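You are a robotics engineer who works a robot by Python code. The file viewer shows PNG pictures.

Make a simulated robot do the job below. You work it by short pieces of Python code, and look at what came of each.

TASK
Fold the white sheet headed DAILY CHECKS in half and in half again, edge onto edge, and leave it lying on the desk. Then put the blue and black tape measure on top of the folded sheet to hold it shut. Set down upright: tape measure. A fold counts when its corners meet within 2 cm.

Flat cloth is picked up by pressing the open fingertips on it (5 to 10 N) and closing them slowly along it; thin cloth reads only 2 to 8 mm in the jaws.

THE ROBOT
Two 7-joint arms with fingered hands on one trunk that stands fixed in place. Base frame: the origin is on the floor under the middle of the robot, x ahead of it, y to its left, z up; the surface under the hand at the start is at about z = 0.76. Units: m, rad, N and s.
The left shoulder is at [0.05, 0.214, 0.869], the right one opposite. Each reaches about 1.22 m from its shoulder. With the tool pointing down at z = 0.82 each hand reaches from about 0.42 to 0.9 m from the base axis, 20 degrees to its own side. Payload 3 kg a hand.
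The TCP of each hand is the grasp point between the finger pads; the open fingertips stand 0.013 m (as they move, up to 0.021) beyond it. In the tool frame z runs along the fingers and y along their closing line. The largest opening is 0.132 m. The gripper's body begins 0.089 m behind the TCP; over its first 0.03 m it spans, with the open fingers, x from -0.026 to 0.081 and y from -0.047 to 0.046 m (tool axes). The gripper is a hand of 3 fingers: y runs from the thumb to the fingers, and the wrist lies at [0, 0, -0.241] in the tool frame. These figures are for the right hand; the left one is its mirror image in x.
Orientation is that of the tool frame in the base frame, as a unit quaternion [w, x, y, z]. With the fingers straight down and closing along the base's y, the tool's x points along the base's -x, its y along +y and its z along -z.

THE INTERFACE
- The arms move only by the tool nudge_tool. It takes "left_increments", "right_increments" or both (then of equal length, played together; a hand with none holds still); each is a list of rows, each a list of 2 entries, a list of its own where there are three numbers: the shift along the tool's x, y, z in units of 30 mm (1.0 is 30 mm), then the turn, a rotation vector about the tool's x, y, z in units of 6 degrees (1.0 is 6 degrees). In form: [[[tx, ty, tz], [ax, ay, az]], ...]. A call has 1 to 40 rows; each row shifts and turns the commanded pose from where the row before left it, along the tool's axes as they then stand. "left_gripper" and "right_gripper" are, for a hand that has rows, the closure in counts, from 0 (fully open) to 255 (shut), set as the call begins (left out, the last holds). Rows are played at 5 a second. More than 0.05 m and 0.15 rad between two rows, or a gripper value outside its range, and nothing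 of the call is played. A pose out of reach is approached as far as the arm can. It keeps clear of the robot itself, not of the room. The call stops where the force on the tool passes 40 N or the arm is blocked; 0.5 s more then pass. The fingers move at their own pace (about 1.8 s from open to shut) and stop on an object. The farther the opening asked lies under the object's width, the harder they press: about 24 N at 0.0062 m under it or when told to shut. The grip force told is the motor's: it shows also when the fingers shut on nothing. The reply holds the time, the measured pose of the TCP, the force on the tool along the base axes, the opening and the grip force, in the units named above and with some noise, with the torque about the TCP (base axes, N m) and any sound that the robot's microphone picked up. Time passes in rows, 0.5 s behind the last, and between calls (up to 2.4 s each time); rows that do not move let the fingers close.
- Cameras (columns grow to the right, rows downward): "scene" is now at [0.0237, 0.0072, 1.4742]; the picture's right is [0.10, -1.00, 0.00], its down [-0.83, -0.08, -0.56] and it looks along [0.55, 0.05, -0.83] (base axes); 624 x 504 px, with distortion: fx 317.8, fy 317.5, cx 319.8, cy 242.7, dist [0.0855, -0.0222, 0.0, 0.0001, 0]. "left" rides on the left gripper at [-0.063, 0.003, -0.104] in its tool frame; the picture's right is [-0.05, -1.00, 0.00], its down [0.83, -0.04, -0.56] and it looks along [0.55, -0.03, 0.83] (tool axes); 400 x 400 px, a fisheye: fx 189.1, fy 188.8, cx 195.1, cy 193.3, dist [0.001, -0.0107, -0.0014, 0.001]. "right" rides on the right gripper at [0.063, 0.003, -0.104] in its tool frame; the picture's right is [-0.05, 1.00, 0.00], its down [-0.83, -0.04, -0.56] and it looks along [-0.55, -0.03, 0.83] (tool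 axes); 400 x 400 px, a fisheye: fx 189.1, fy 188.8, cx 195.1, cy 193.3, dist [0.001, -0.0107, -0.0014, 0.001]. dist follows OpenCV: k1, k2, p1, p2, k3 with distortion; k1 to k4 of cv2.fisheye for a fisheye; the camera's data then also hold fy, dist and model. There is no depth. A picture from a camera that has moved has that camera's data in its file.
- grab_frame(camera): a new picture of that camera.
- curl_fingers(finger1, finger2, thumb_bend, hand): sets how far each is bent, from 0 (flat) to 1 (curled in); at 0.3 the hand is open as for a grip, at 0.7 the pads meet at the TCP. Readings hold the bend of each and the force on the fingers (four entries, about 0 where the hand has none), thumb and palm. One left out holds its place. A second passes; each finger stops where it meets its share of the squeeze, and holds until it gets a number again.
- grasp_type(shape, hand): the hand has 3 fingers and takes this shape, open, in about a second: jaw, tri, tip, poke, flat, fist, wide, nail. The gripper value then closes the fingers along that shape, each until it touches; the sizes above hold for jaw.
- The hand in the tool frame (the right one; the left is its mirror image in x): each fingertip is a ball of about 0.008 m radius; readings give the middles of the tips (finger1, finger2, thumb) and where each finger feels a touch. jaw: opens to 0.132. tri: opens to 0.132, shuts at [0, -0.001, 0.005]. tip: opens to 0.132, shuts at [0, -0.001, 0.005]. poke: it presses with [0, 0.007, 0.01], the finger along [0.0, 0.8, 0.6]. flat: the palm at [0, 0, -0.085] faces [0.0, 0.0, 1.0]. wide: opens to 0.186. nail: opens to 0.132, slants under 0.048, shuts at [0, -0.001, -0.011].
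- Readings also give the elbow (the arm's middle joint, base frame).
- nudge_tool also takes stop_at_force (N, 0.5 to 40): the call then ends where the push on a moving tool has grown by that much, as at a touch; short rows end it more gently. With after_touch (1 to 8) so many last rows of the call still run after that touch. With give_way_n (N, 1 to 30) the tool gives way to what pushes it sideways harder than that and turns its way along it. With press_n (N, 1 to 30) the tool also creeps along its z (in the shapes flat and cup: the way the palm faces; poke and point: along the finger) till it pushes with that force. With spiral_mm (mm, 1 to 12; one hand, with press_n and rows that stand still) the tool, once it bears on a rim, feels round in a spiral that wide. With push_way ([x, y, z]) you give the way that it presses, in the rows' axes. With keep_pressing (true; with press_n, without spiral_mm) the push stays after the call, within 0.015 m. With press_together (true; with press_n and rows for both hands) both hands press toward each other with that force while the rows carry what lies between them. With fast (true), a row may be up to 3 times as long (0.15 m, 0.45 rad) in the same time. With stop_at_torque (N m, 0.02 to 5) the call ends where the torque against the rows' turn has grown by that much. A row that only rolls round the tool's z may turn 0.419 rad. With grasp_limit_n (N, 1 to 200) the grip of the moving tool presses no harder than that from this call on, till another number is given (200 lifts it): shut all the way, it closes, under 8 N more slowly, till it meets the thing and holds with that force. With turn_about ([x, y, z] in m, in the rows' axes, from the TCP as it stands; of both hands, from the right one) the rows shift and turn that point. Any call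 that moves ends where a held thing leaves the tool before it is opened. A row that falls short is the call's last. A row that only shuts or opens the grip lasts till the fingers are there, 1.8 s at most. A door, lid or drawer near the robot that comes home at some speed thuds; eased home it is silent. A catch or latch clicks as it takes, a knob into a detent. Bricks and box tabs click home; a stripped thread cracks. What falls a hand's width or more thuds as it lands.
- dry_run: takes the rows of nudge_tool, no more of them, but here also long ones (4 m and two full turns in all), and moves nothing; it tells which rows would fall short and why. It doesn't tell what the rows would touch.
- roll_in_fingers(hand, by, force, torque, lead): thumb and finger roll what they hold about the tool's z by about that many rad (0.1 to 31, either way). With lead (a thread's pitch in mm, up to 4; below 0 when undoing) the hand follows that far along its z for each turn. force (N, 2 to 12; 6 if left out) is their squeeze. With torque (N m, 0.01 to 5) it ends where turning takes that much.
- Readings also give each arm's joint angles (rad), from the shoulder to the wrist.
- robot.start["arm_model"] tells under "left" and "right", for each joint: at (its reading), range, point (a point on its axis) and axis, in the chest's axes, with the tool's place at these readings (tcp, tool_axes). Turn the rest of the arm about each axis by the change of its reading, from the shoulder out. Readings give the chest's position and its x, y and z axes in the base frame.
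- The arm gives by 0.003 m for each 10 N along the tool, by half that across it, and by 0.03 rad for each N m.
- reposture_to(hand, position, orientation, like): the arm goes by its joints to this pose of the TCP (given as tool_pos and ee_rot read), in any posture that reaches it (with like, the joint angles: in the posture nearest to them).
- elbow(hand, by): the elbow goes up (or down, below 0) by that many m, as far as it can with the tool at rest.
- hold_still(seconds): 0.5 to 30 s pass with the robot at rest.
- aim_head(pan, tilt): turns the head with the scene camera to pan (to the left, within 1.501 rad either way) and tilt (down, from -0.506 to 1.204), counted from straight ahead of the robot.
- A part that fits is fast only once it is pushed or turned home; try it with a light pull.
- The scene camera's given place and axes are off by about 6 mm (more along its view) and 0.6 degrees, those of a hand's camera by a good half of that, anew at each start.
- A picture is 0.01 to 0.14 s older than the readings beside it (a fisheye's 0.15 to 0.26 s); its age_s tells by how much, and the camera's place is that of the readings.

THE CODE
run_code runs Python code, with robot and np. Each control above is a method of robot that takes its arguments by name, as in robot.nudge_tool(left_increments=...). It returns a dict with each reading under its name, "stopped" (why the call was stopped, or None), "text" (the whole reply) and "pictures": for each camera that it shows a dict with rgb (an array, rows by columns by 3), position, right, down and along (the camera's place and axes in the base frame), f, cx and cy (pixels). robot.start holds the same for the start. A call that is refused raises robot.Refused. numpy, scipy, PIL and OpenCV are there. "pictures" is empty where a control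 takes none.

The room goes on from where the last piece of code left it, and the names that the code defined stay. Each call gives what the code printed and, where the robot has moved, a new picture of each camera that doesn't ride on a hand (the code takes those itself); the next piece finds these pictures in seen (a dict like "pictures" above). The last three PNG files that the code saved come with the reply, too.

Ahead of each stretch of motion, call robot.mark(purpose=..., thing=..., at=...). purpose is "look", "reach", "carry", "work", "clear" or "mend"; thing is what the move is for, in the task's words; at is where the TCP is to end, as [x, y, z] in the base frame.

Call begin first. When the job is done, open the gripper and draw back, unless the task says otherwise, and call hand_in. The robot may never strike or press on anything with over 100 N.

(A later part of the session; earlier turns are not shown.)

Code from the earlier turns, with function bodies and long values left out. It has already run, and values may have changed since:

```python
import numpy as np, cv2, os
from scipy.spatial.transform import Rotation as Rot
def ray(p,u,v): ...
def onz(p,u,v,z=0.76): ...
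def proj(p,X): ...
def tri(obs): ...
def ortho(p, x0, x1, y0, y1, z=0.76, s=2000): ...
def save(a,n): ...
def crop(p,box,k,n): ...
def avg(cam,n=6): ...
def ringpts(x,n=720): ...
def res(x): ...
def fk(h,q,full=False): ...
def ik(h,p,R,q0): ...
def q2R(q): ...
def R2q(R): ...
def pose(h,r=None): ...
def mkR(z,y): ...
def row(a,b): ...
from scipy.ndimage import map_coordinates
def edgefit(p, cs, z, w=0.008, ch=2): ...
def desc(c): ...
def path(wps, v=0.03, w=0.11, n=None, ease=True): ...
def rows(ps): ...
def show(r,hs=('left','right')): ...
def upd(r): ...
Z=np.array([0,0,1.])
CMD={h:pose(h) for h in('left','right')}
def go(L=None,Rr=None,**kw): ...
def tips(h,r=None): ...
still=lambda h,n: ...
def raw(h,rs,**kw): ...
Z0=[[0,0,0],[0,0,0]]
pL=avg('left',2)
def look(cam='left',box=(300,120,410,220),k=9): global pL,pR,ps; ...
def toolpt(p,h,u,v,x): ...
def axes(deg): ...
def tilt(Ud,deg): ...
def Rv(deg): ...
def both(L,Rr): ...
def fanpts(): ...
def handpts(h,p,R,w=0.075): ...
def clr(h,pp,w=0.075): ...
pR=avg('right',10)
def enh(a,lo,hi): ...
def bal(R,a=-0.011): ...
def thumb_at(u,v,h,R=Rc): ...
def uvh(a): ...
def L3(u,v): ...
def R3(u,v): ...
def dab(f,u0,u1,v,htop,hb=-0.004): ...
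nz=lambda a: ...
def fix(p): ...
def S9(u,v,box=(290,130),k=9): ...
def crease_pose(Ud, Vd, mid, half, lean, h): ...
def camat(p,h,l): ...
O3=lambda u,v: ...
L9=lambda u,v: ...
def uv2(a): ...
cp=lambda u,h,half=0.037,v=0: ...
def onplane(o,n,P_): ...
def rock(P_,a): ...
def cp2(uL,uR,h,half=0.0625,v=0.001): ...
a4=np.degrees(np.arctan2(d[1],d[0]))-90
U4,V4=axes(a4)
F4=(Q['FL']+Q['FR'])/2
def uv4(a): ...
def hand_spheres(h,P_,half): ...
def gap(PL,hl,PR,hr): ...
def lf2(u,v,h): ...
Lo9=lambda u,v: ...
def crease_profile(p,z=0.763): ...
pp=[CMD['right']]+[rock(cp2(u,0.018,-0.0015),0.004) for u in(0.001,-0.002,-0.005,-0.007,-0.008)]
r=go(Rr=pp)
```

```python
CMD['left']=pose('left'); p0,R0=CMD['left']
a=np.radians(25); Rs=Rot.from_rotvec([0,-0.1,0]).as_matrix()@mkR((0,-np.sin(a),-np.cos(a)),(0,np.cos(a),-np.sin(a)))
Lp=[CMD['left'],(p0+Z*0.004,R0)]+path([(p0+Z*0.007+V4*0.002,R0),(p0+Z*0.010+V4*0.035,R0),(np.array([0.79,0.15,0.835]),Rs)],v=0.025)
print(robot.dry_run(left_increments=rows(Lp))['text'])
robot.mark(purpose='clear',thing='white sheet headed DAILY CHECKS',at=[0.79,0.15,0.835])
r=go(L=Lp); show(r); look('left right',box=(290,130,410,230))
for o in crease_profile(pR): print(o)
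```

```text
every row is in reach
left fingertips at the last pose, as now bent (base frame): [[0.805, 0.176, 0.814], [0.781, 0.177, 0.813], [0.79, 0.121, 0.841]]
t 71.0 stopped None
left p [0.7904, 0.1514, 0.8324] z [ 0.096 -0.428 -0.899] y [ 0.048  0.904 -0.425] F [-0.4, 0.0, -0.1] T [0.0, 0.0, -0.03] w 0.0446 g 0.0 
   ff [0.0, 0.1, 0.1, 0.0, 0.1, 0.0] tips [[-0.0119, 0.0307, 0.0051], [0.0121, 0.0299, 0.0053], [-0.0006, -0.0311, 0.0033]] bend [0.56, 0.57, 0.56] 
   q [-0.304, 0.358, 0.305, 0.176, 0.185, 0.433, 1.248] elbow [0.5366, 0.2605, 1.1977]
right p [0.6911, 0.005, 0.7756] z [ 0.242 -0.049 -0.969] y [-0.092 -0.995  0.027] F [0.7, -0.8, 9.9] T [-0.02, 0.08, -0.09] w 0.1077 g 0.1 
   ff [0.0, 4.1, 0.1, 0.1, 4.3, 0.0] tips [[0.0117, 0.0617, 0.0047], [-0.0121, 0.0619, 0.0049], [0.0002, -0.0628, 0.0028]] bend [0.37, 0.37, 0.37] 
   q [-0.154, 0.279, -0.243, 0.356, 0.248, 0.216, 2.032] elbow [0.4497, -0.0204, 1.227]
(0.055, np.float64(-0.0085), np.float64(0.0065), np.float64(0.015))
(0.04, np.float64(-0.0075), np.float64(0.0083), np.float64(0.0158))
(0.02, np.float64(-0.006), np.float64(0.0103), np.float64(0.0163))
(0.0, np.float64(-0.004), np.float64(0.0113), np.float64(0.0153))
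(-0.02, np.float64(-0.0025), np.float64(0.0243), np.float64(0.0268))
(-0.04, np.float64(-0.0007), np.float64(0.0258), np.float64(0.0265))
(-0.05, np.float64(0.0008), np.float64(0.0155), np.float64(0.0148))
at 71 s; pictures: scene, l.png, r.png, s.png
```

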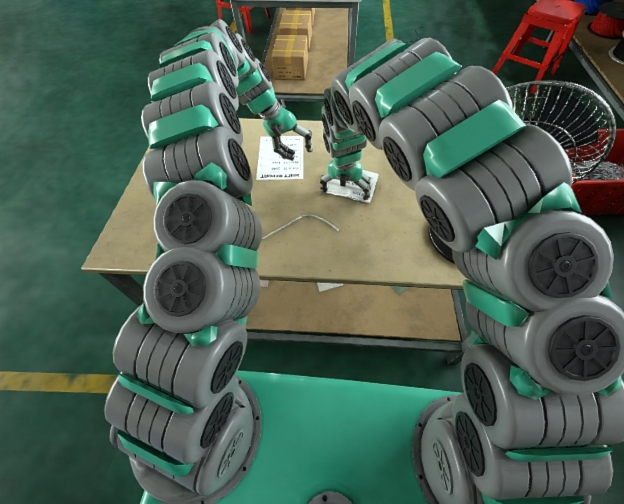

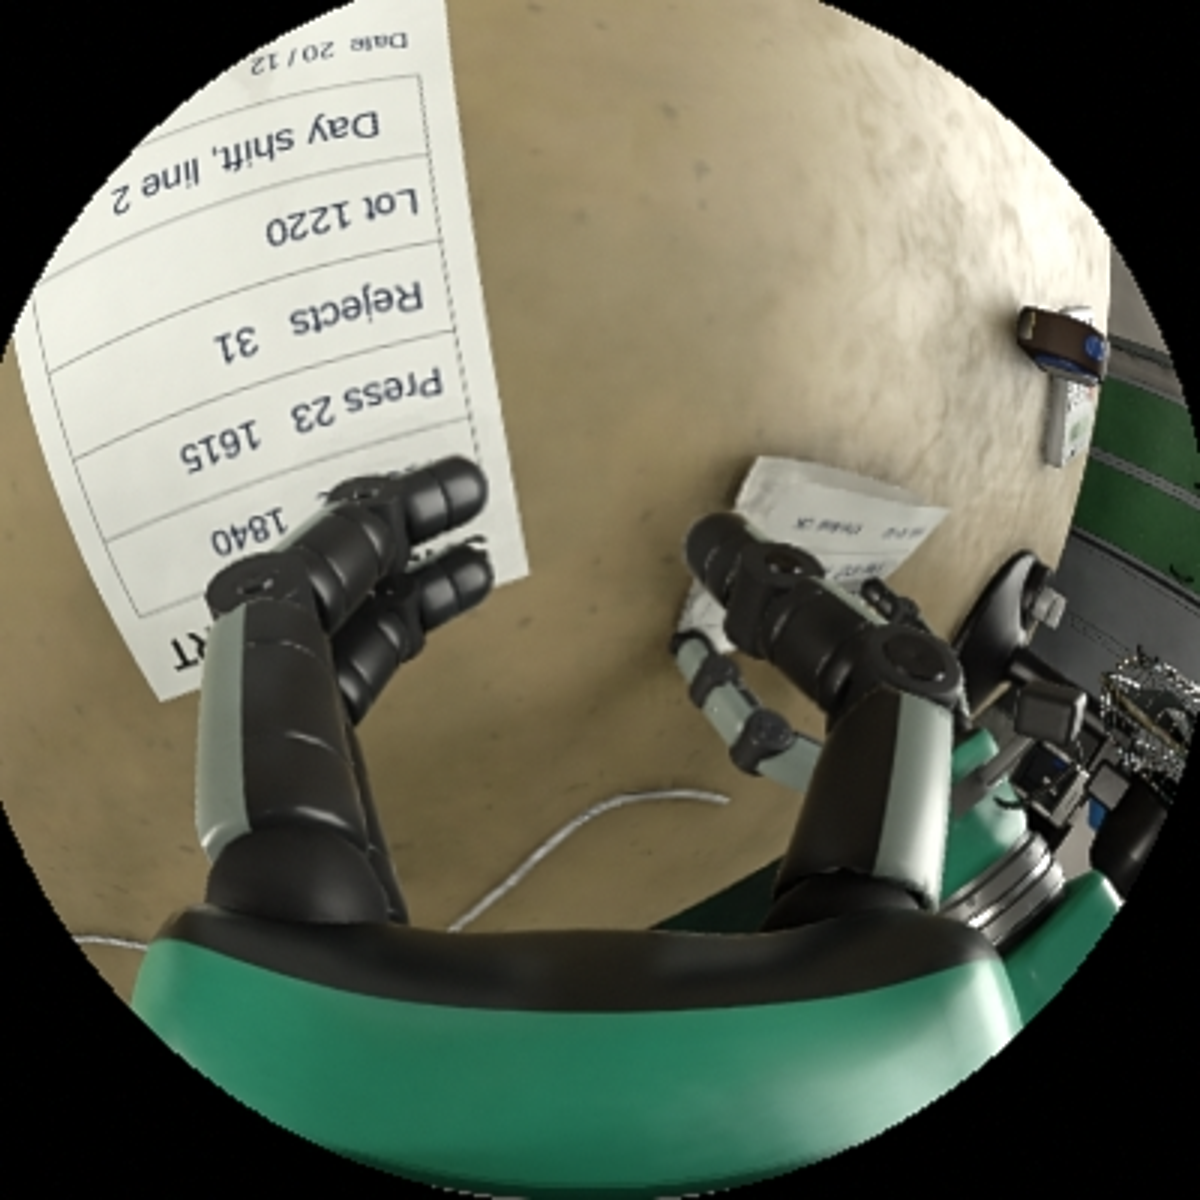

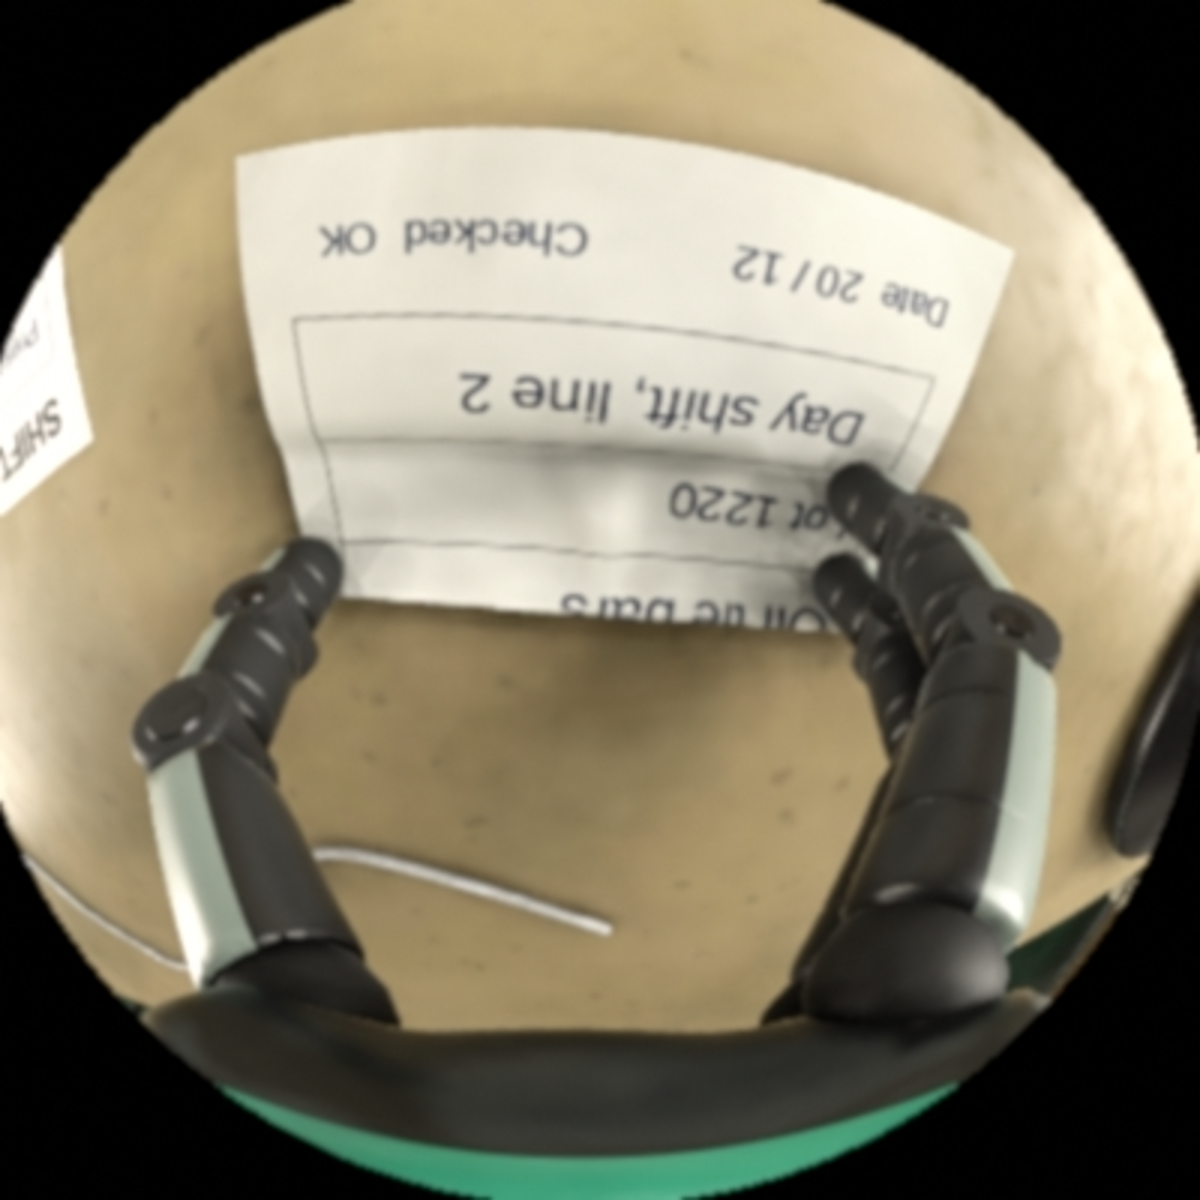

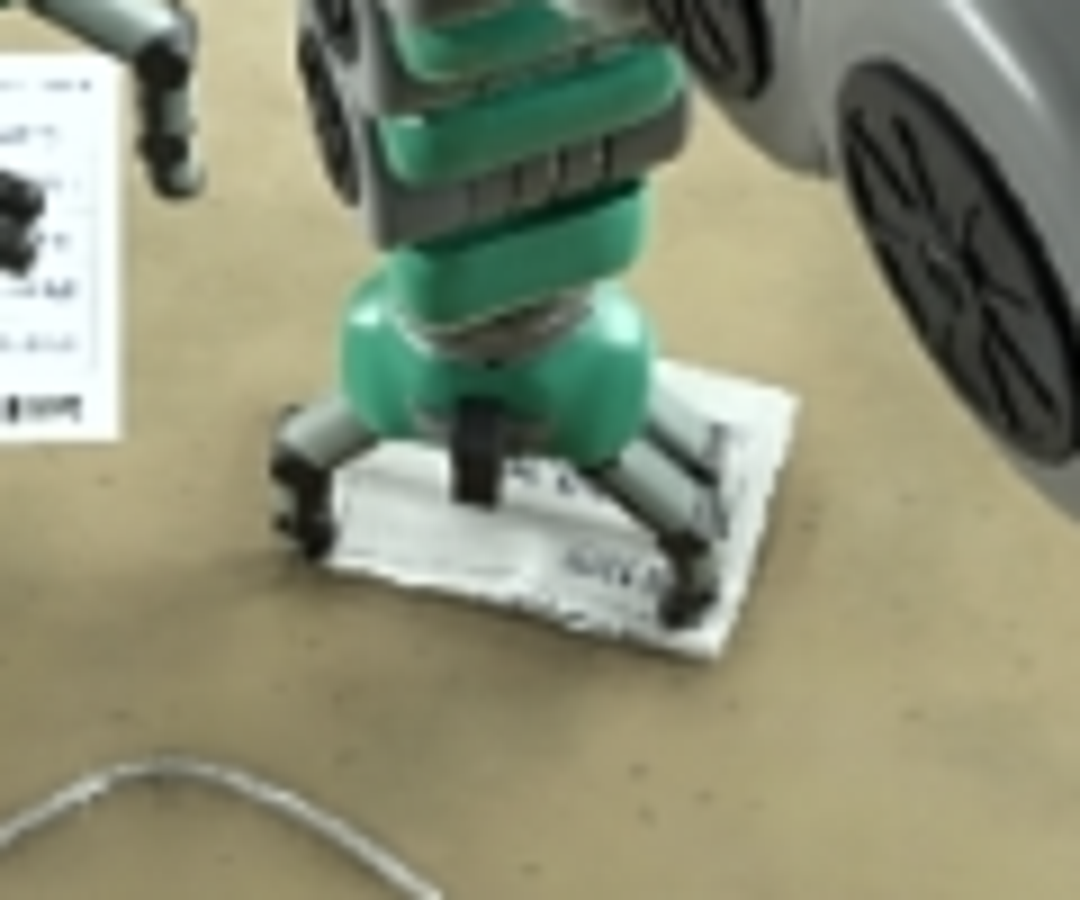

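```python
CMD['right']=pose('right'); CMD['left']=pose('left'); p0,R0=CMD['right']
U5,V5=axes(a4+5); F5=F4-U4*0.004
Rpn=bal(Rv(a4+5-90))
hov=(F5+U5*0.036+Z*0.058,Rpn)
robot.mark(purpose='reach',thing='white sheet headed DAILY CHECKS',at=[float(x) for x in hov[0]-Z*0.042])
r=go(Rr=[CMD['right'],(p0+Z*0.004,R0),(p0+Z*0.014,R0)])
r=go(Rr=path([CMD['right'],(p0+Z*0.034+U5*0.006,R0),hov],v=0.02,w=0.1),right_gripper=155); show(r,['right'])
look('left right',box=(290,130,410,230)); crop(pL,(205,130,335,240),9,'l.png')
```

```text
t 73.6 stopped None
right p [0.7088, -0.003, 0.8149] z [-0.008 -0.017 -1.   ] y [-0.209 -0.978  0.019] F [-0.4, -0.4, 0.2] T [0.02, 0.01, 0.0] w 0.0469 g 0.1 
   ff [0.1, 0.0, 0.0, 0.0, 0.0, 0.0] tips [[0.0119, 0.0304, 0.0051], [-0.0121, 0.0303, 0.0055], [-0.0001, -0.0322, 0.0043]] bend [0.57, 0.57, 0.55] 
   q [-0.072, 0.328, -0.19, 0.23, 0.209, 0.408, 2.101] elbow [0.5043, -0.0658, 1.2265]
at 74 s; pictures: scene, r.png, s.png, l.png
```

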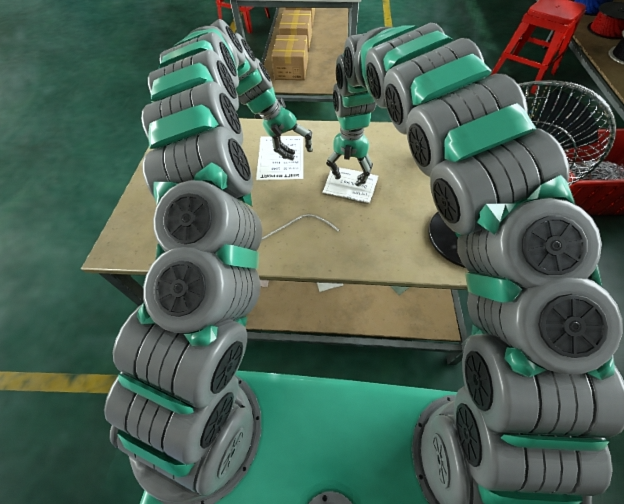

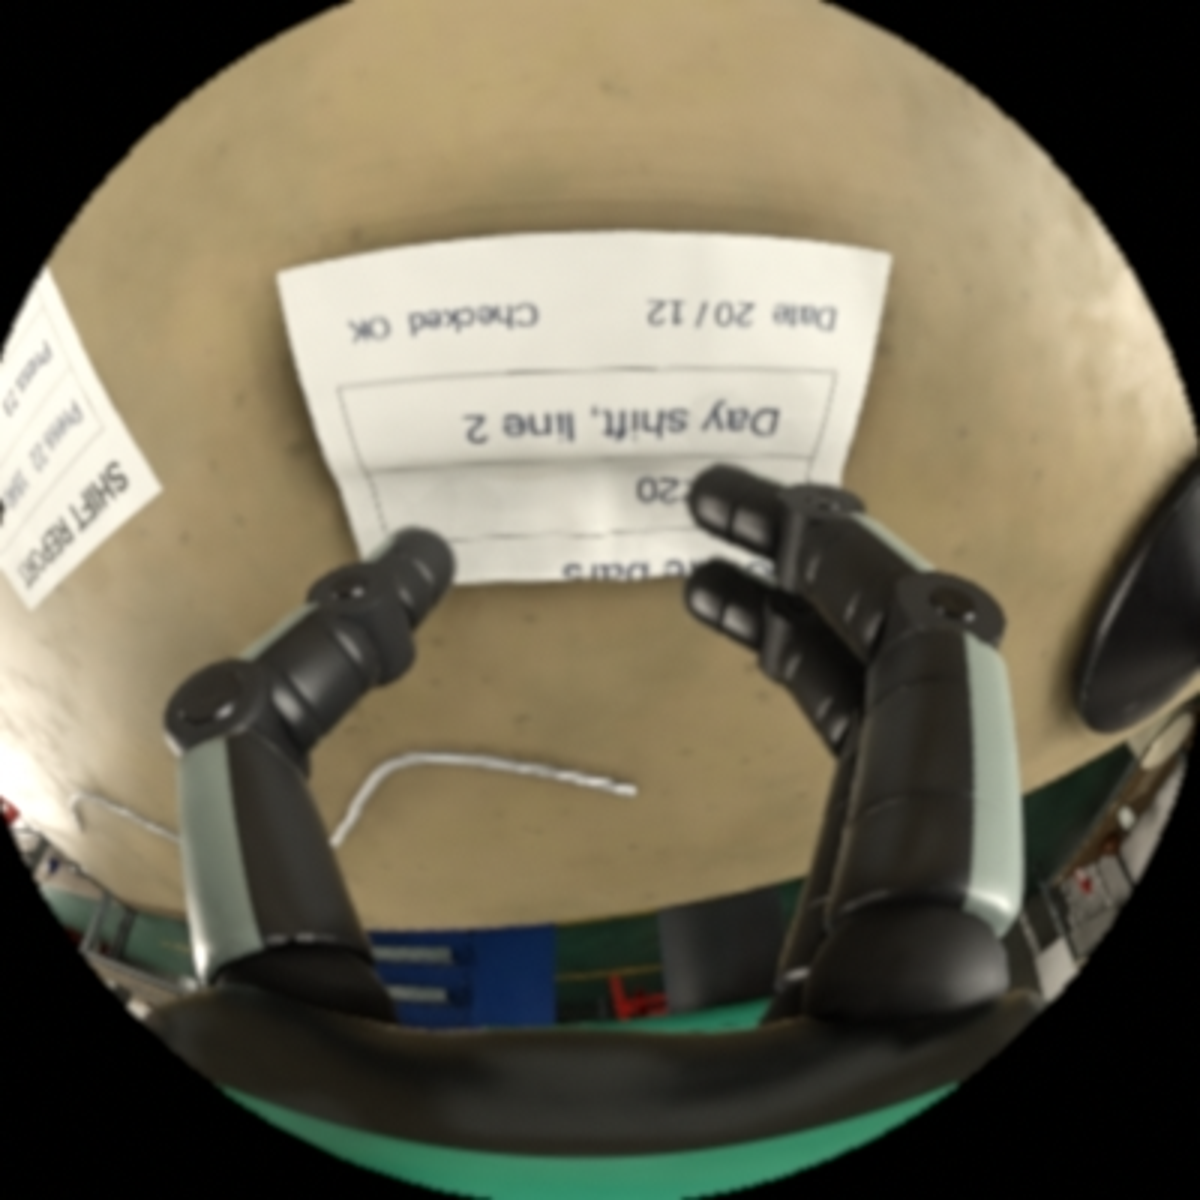

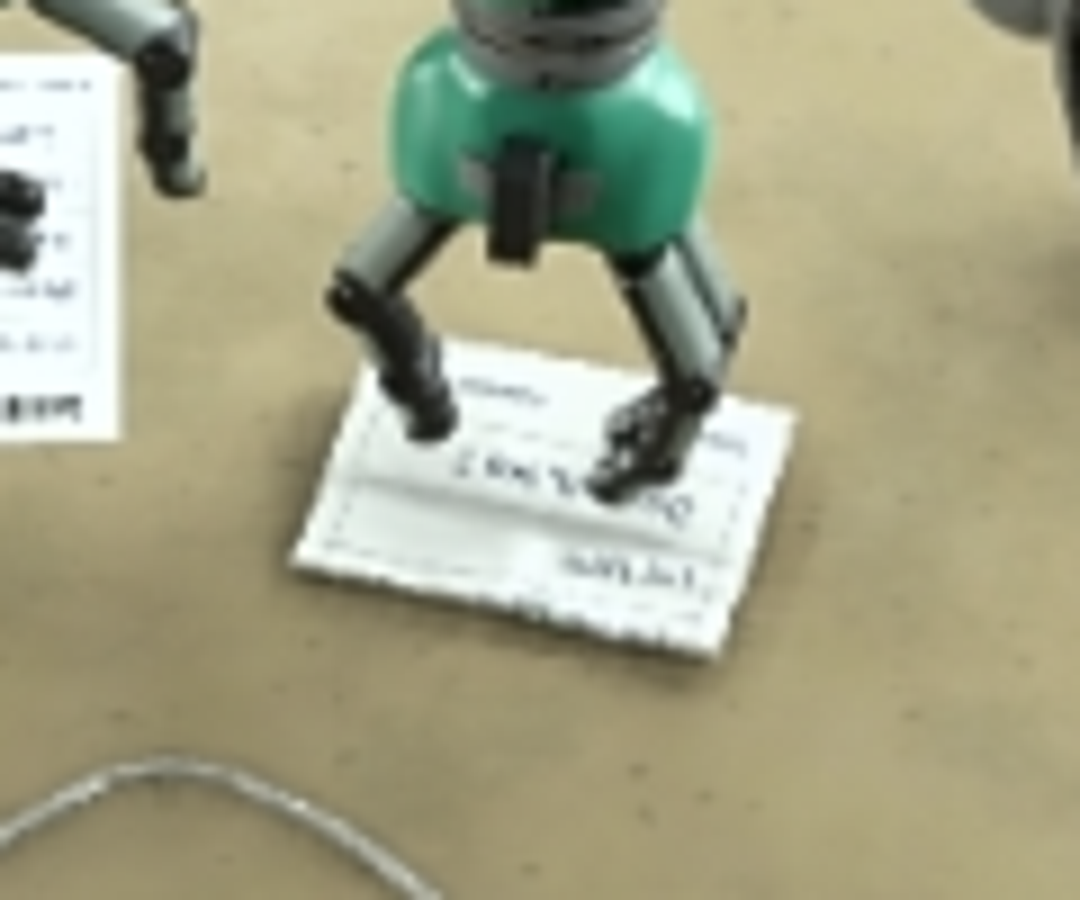

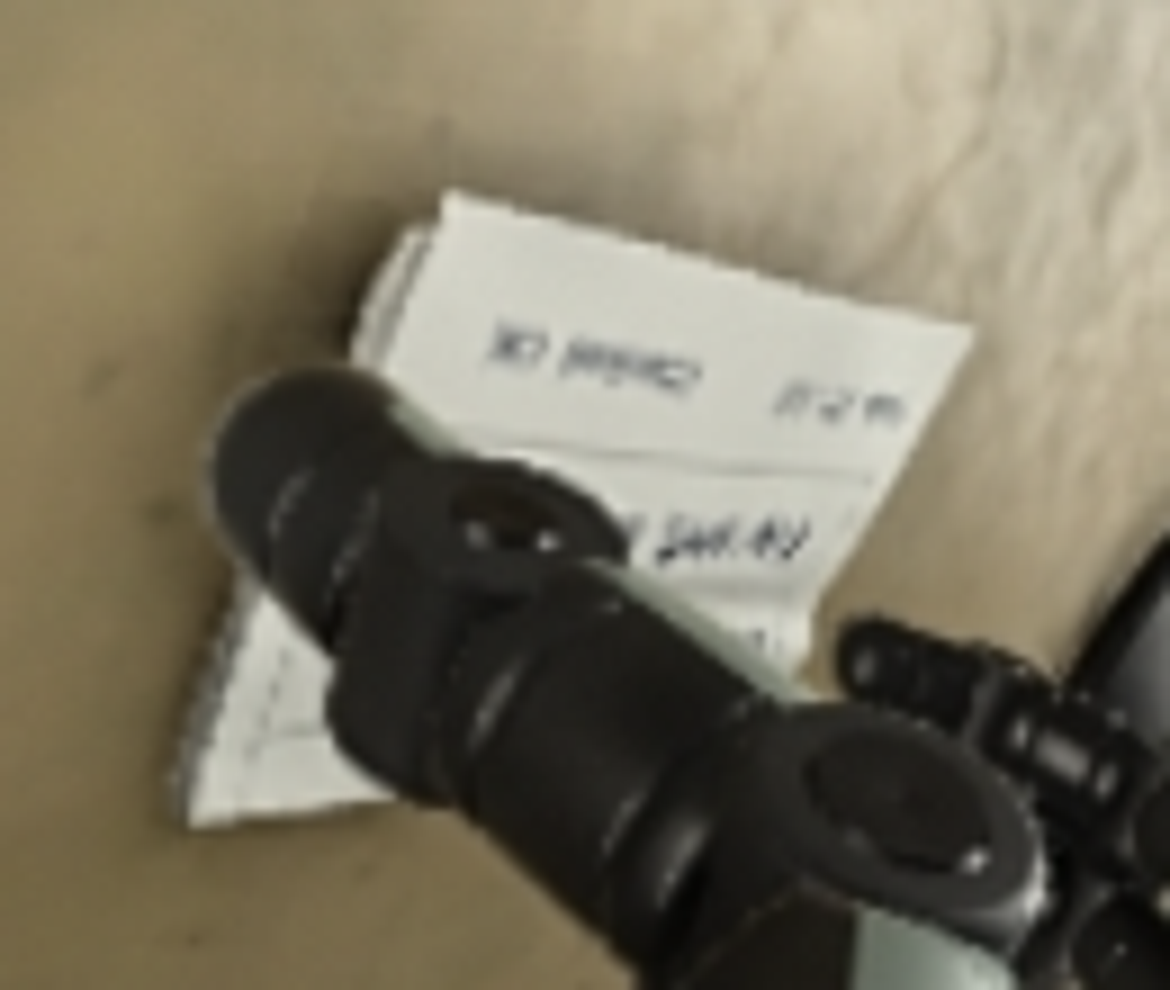

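```python
M9=lambda u,v:(pL,205+u/9-.5,130+v/9-.5)
Q={}
for nm,obs in dict(TL=[R3(277,272),M9(445,187)],TR=[R3(892,254),S9(800,412),M9(975,326)],FL=[M9(189,828),S9(291,562)],cl=[R3(338,386)],cr=[R3(837,371),M9(868,478)]).items():
    if len(obs)>1: X,e=tri(obs);Q[nm]=X;print(nm,X.round(4),uv4(X),e)
print('FR',uv4(onz(*S9(718,660),0.764)),'FL',uv4(onz(*S9(291,562),0.764)))
print('BL',[uv4(onz(*M9(410,230),z)) for z in(0.761,0.766,0.771)])
for nm,(a_,b_,z) in dict(top=((277,272),(892,254),0.776),c=((338,386),(837,371),0.770),k=((371,467),(812,459),0.764),l=((385,541),(690,535),0.764),fold=((450,586),(690,577),0.764)).items():
    A_,B_=onz(*R3(*a_),z),onz(*R3(*b_),z); d=A_-B_; print(nm,uv4(A_),uv4(B_),np.linalg.norm(d).round(4),(np.degrees(np.arctan2(d[1],d[0]))-90).round(2))
print(a4); print(proj(pR,tips('right'))*3+1)
save(ortho(pR,0.64,0.82,-0.11,0.10,z=0.765,s=5000),'o1.png')
```

```text
TL [0.7917 0.0553 0.7806] [0.0942 0.0826 0.0206] [0.0005 0.0005]
TR [ 0.7564 -0.0916  0.7807] [ 0.1041 -0.0681  0.0207] [0.002  0.0012 0.0013]
FL [0.6901 0.0744 0.763 ] [-0.0086  0.0706  0.003 ] [0.0021 0.0021]
cr [ 0.724  -0.0772  0.7717] [ 0.069  -0.064   0.0117] [0.0006 0.0006]
FR [ 0.0029 -0.074   0.004 ] FL [-0.0113  0.0715  0.004 ]
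BL [array([0.0867, 0.0665, 0.001 ]), array([0.0871, 0.0714, 0.006 ]), array([0.0875, 0.0764, 0.011 ])]
top [0.0936 0.0852 0.016 ] [ 0.1043 -0.0732  0.016 ] 0.1587 -13.46
c [0.059  0.0728 0.01  ] [ 0.068  -0.0649  0.01  ] 0.1379 -13.55
k [0.0317 0.068  0.004 ] [ 0.0386 -0.0653  0.004 ] 0.1334 -14.35
l [0.0058 0.067  0.004 ] [ 0.0102 -0.0301  0.004 ] 0.0972 -14.73
fold [-0.0111  0.0469  0.004 ] [-0.0055 -0.0322  0.004 ] 0.0793 -13.24
-17.31727838382446
[[734.61542316 489.84675084]
 [725.75412178 582.73574483]
 [449.81965876 553.60784503]]
at 74 s; pictures: o1.png
```

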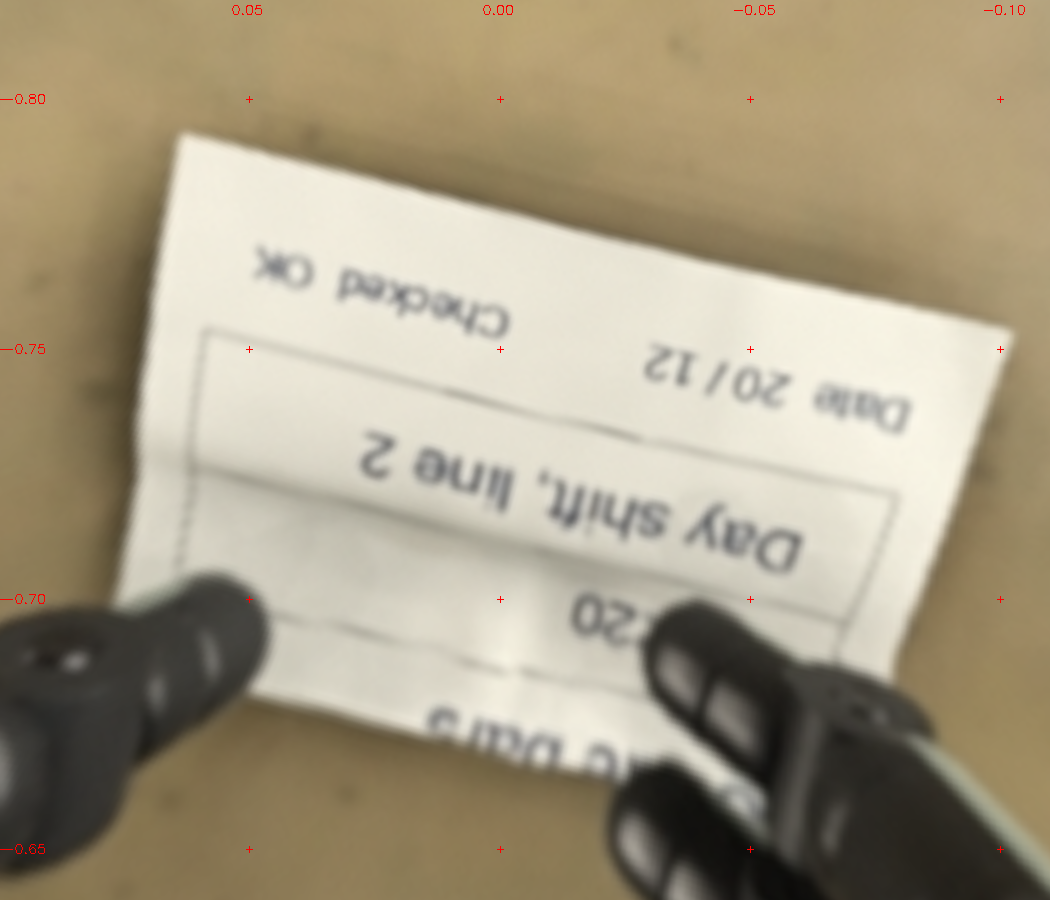

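```python
CMD['right']=pose('right')
U5,V5=axes(-13.6); Rpn=bal(Rv(-103.6),-0.006)
C2=F4+U4*0.028+V4*(-0.0042)
robot.mark(purpose='reach',thing='white sheet headed DAILY CHECKS',at=[float(x) for x in C2+Z*0.015])
pp=path([CMD['right'],(C2+Z*0.034,Rpn)],n=3,ease=False)+[(C2+Z*h,Rpn) for h in(0.027,0.022,0.018,0.016,0.015)]
r=go(Rr=pp); show(r,['right'])
r=raw('right',[Z0]*4,press_n=7); show(r,['right']); print([uv4(t) for t in tips('right')])
look('left right',box=(290,130,410,230)); crop(pL,(205,130,335,240),9,'l.png')
```

```text
t 75.5 stopped None
right p [0.7015, -0.006, 0.7738] z [-0.001 -0.008 -1.   ] y [-0.236 -0.972  0.008] F [-0.1, 0.5, 1.9] T [-0.03, 0.0, 0.03] w 0.0525 g 0.1 
   ff [0.0, 0.1, 0.0, 0.0, 0.0, 0.1] tips [[0.0125, 0.0338, 0.0061], [-0.0118, 0.0333, 0.0047], [0.0005, -0.0358, 0.0038]] bend [0.54, 0.54, 0.54] 
   q [-0.077, 0.335, -0.19, 0.255, 0.22, 0.367, 2.11] elbow [0.5085, -0.0631, 1.2062]
t 76.6 stopped None
right p [0.7017, -0.0059, 0.7737] z [-0.004 -0.004 -1.   ] y [-0.234 -0.972  0.004] F [-1.7, 0.2, 8.8] T [-0.1, 0.04, -0.02] w 0.0513 g 0.2 
   ff [0.0, 0.0, 0.0, 0.0, 0.0, 0.0] tips [[0.0125, 0.0338, 0.0061], [-0.0118, 0.0333, 0.0047], [0.0005, -0.0358, 0.0038]] bend [0.54, 0.54, 0.55] 
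   q [-0.079, 0.335, -0.187, 0.255, 0.222, 0.367, 2.103] elbow [0.5081, -0.0643, 1.2094]
[array([ 0.0411, -0.0355,  0.0077]), array([ 0.0168, -0.0366,  0.0092]), array([0.0246, 0.0332, 0.0097])]
at 77 s; pictures: scene, r.png, s.png, l.png
```

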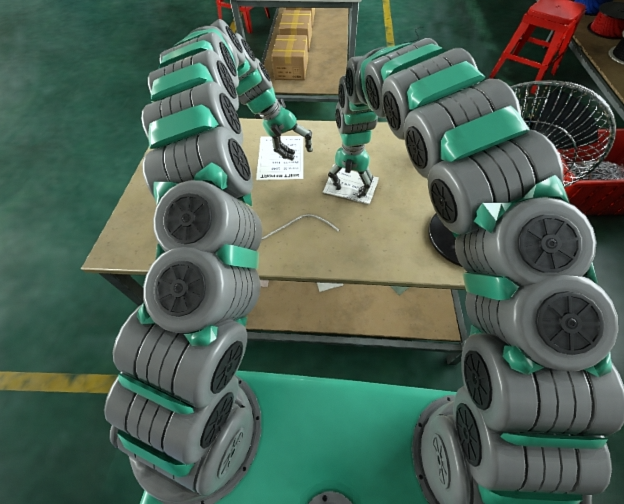

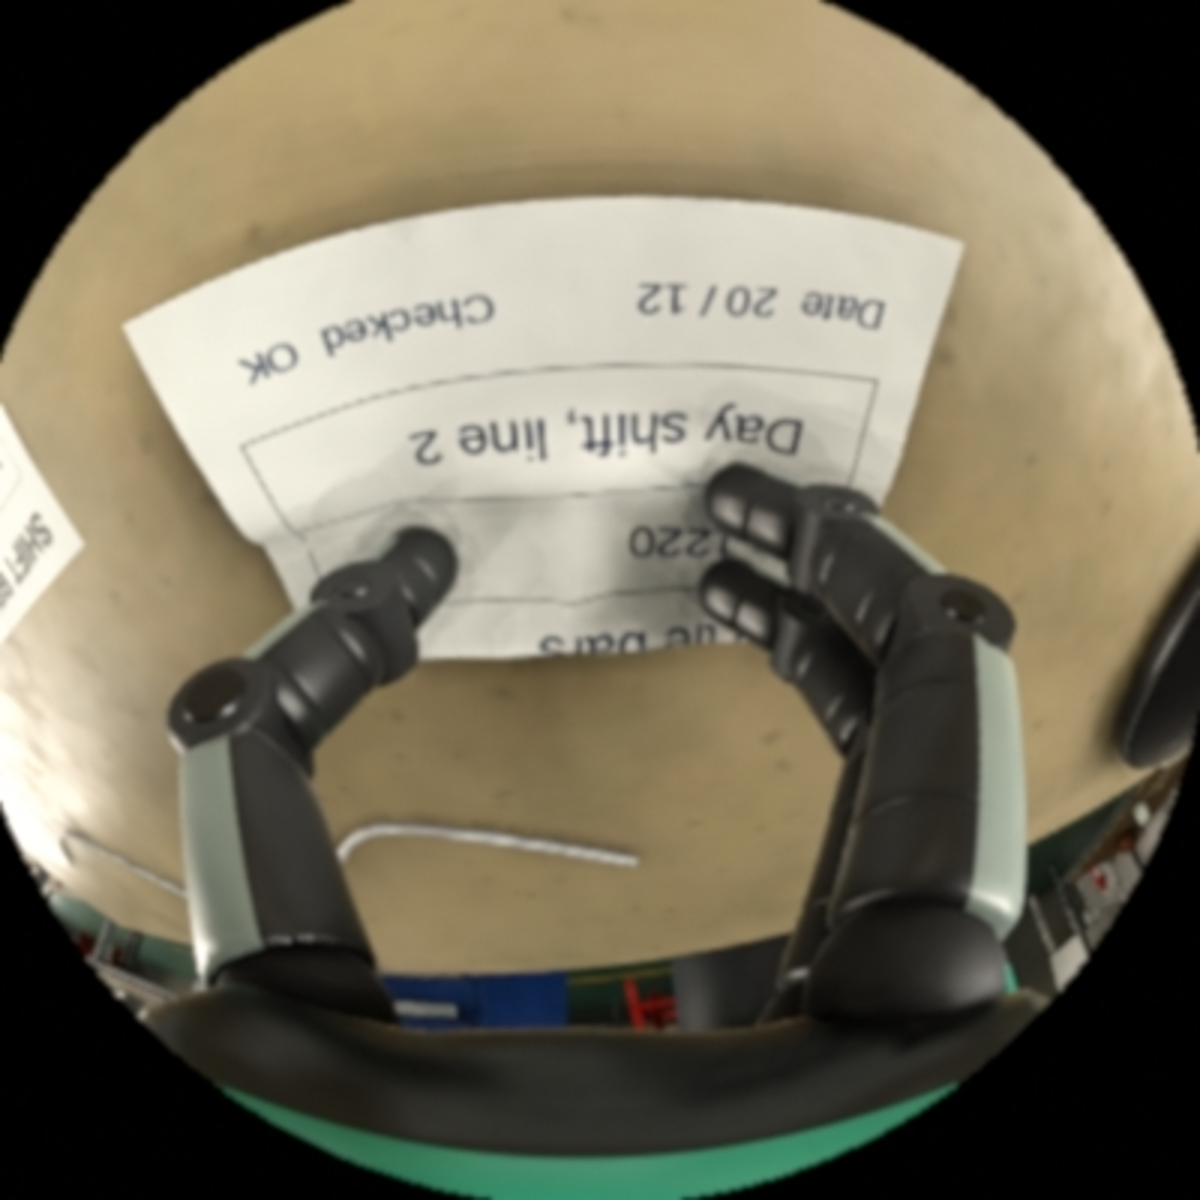

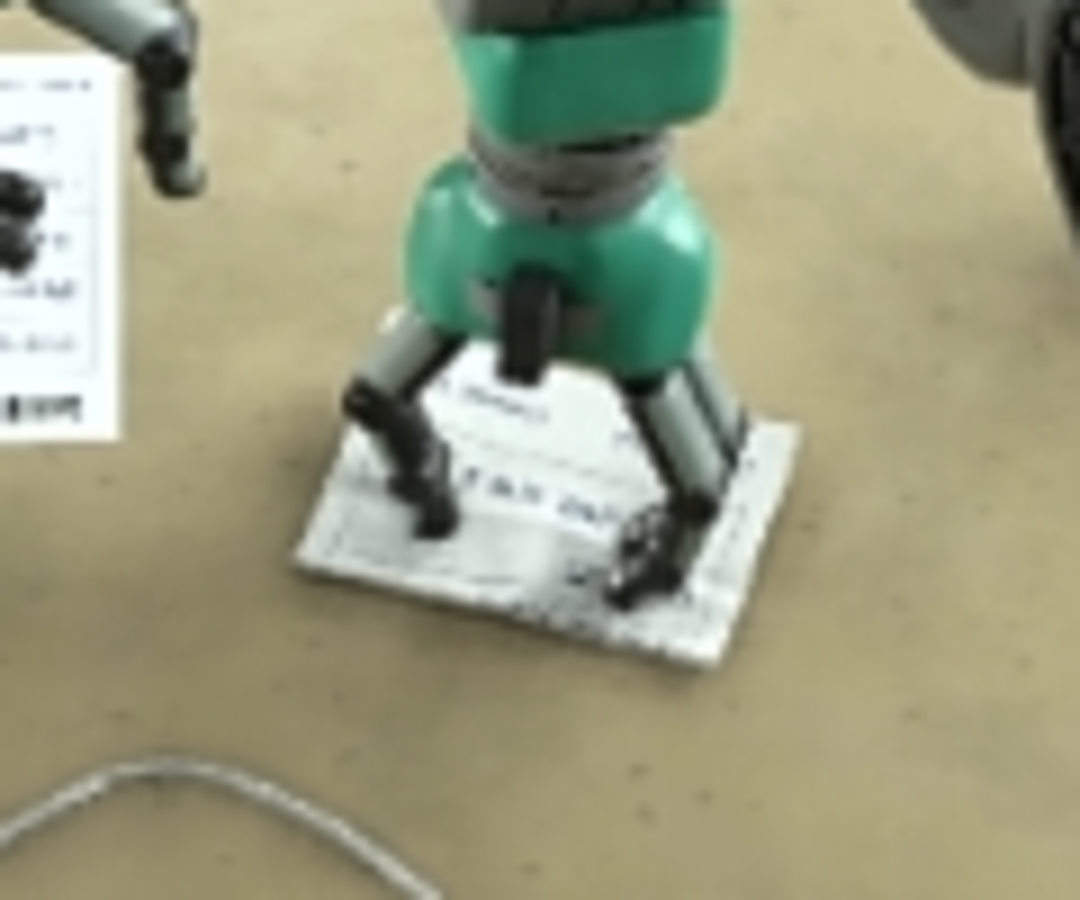

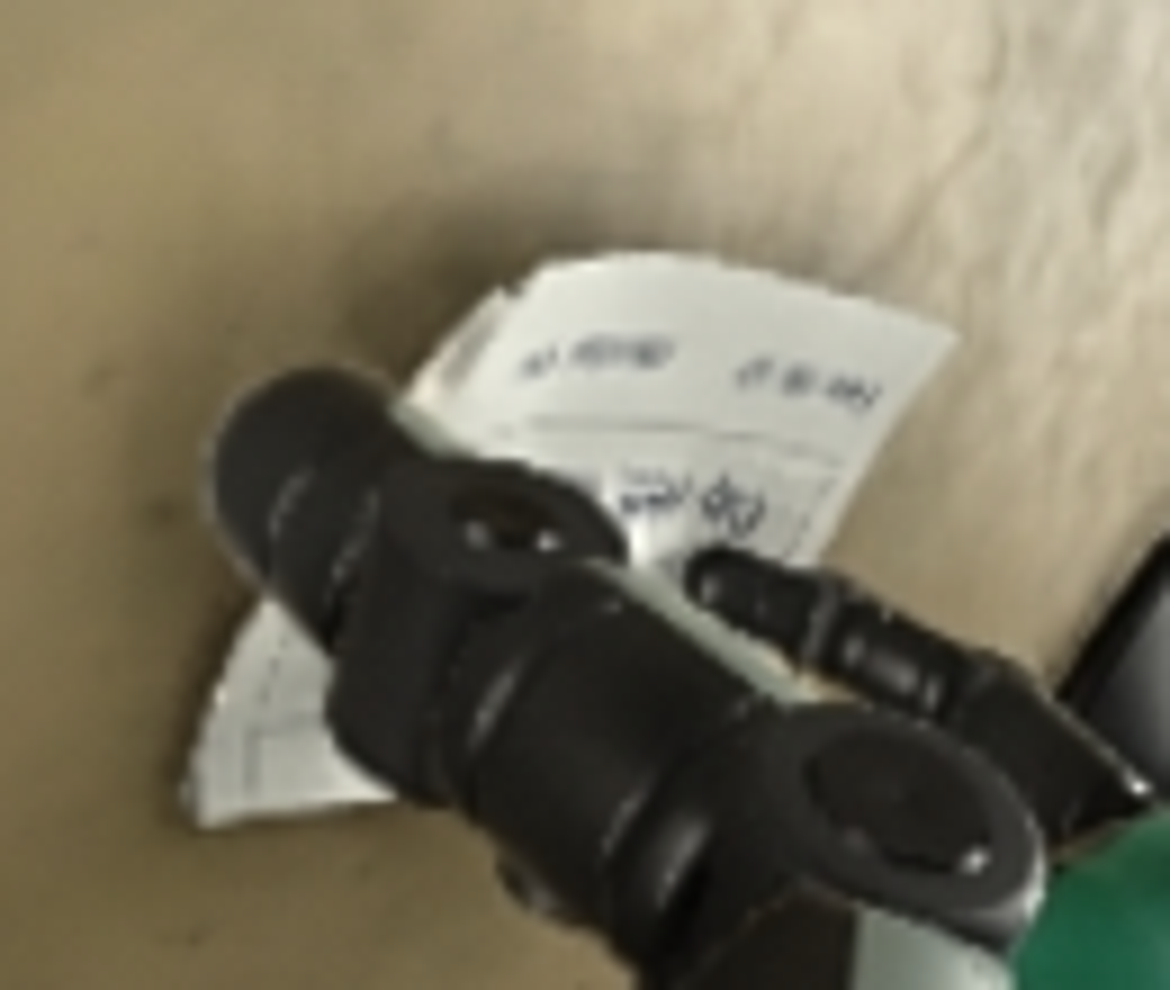

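```python
def tl(X): p,R=pose('right'); return (R.T@(X-p)).round(4)
print('frame',tl(onz(*R3(303,535),0.765)),tl(onz(*R3(852,480),0.763)),'balls',tl(onz(*R3(422,560),0.769)),tl(onz(*R3(740,495),0.769)),tl(onz(*R3(732,588),0.769)))
robot.mark(purpose='work',thing='white sheet headed DAILY CHECKS',at=[float(x) for x in CMD['right'][0]])
r=raw('right',[[[0,0,0],[-0.04,0,0]]]+[Z0]*4,press_n=8,right_gripper=200,grasp_limit_n=7.5); show(r,['right'])
look('left right',box=(290,130,410,230)); crop(pL,(205,130,335,240),9,'l.png')
```

```text
frame [ 0.0061 -0.0696  0.0084] [0.0124 0.0629 0.0109] balls [-0.0008 -0.0381  0.0045] [0.0117 0.0336 0.0048] [-0.0126  0.0338  0.0049]
t 78.1 stopped None
right p [0.7021, -0.0066, 0.7744] z [-0.002 -0.004 -1.   ] y [-0.234 -0.972  0.004] F [0.5, -0.7, 7.3] T [-0.06, -0.04, 0.02] w 0.0282 g 5.7 
   ff [0.1, 0.1, 0.0, 0.0, 0.0, 0.0] tips [[0.012, 0.0212, 0.0042], [-0.0122, 0.018, 0.0024], [-0.0005, -0.0174, 0.0016]] bend [0.63, 0.65, 0.63] 
   q [-0.079, 0.335, -0.188, 0.257, 0.222, 0.365, 2.107] elbow [0.5139, -0.0623, 1.2084]
at 79 s; pictures: scene, r.png, s.png, l.png
```

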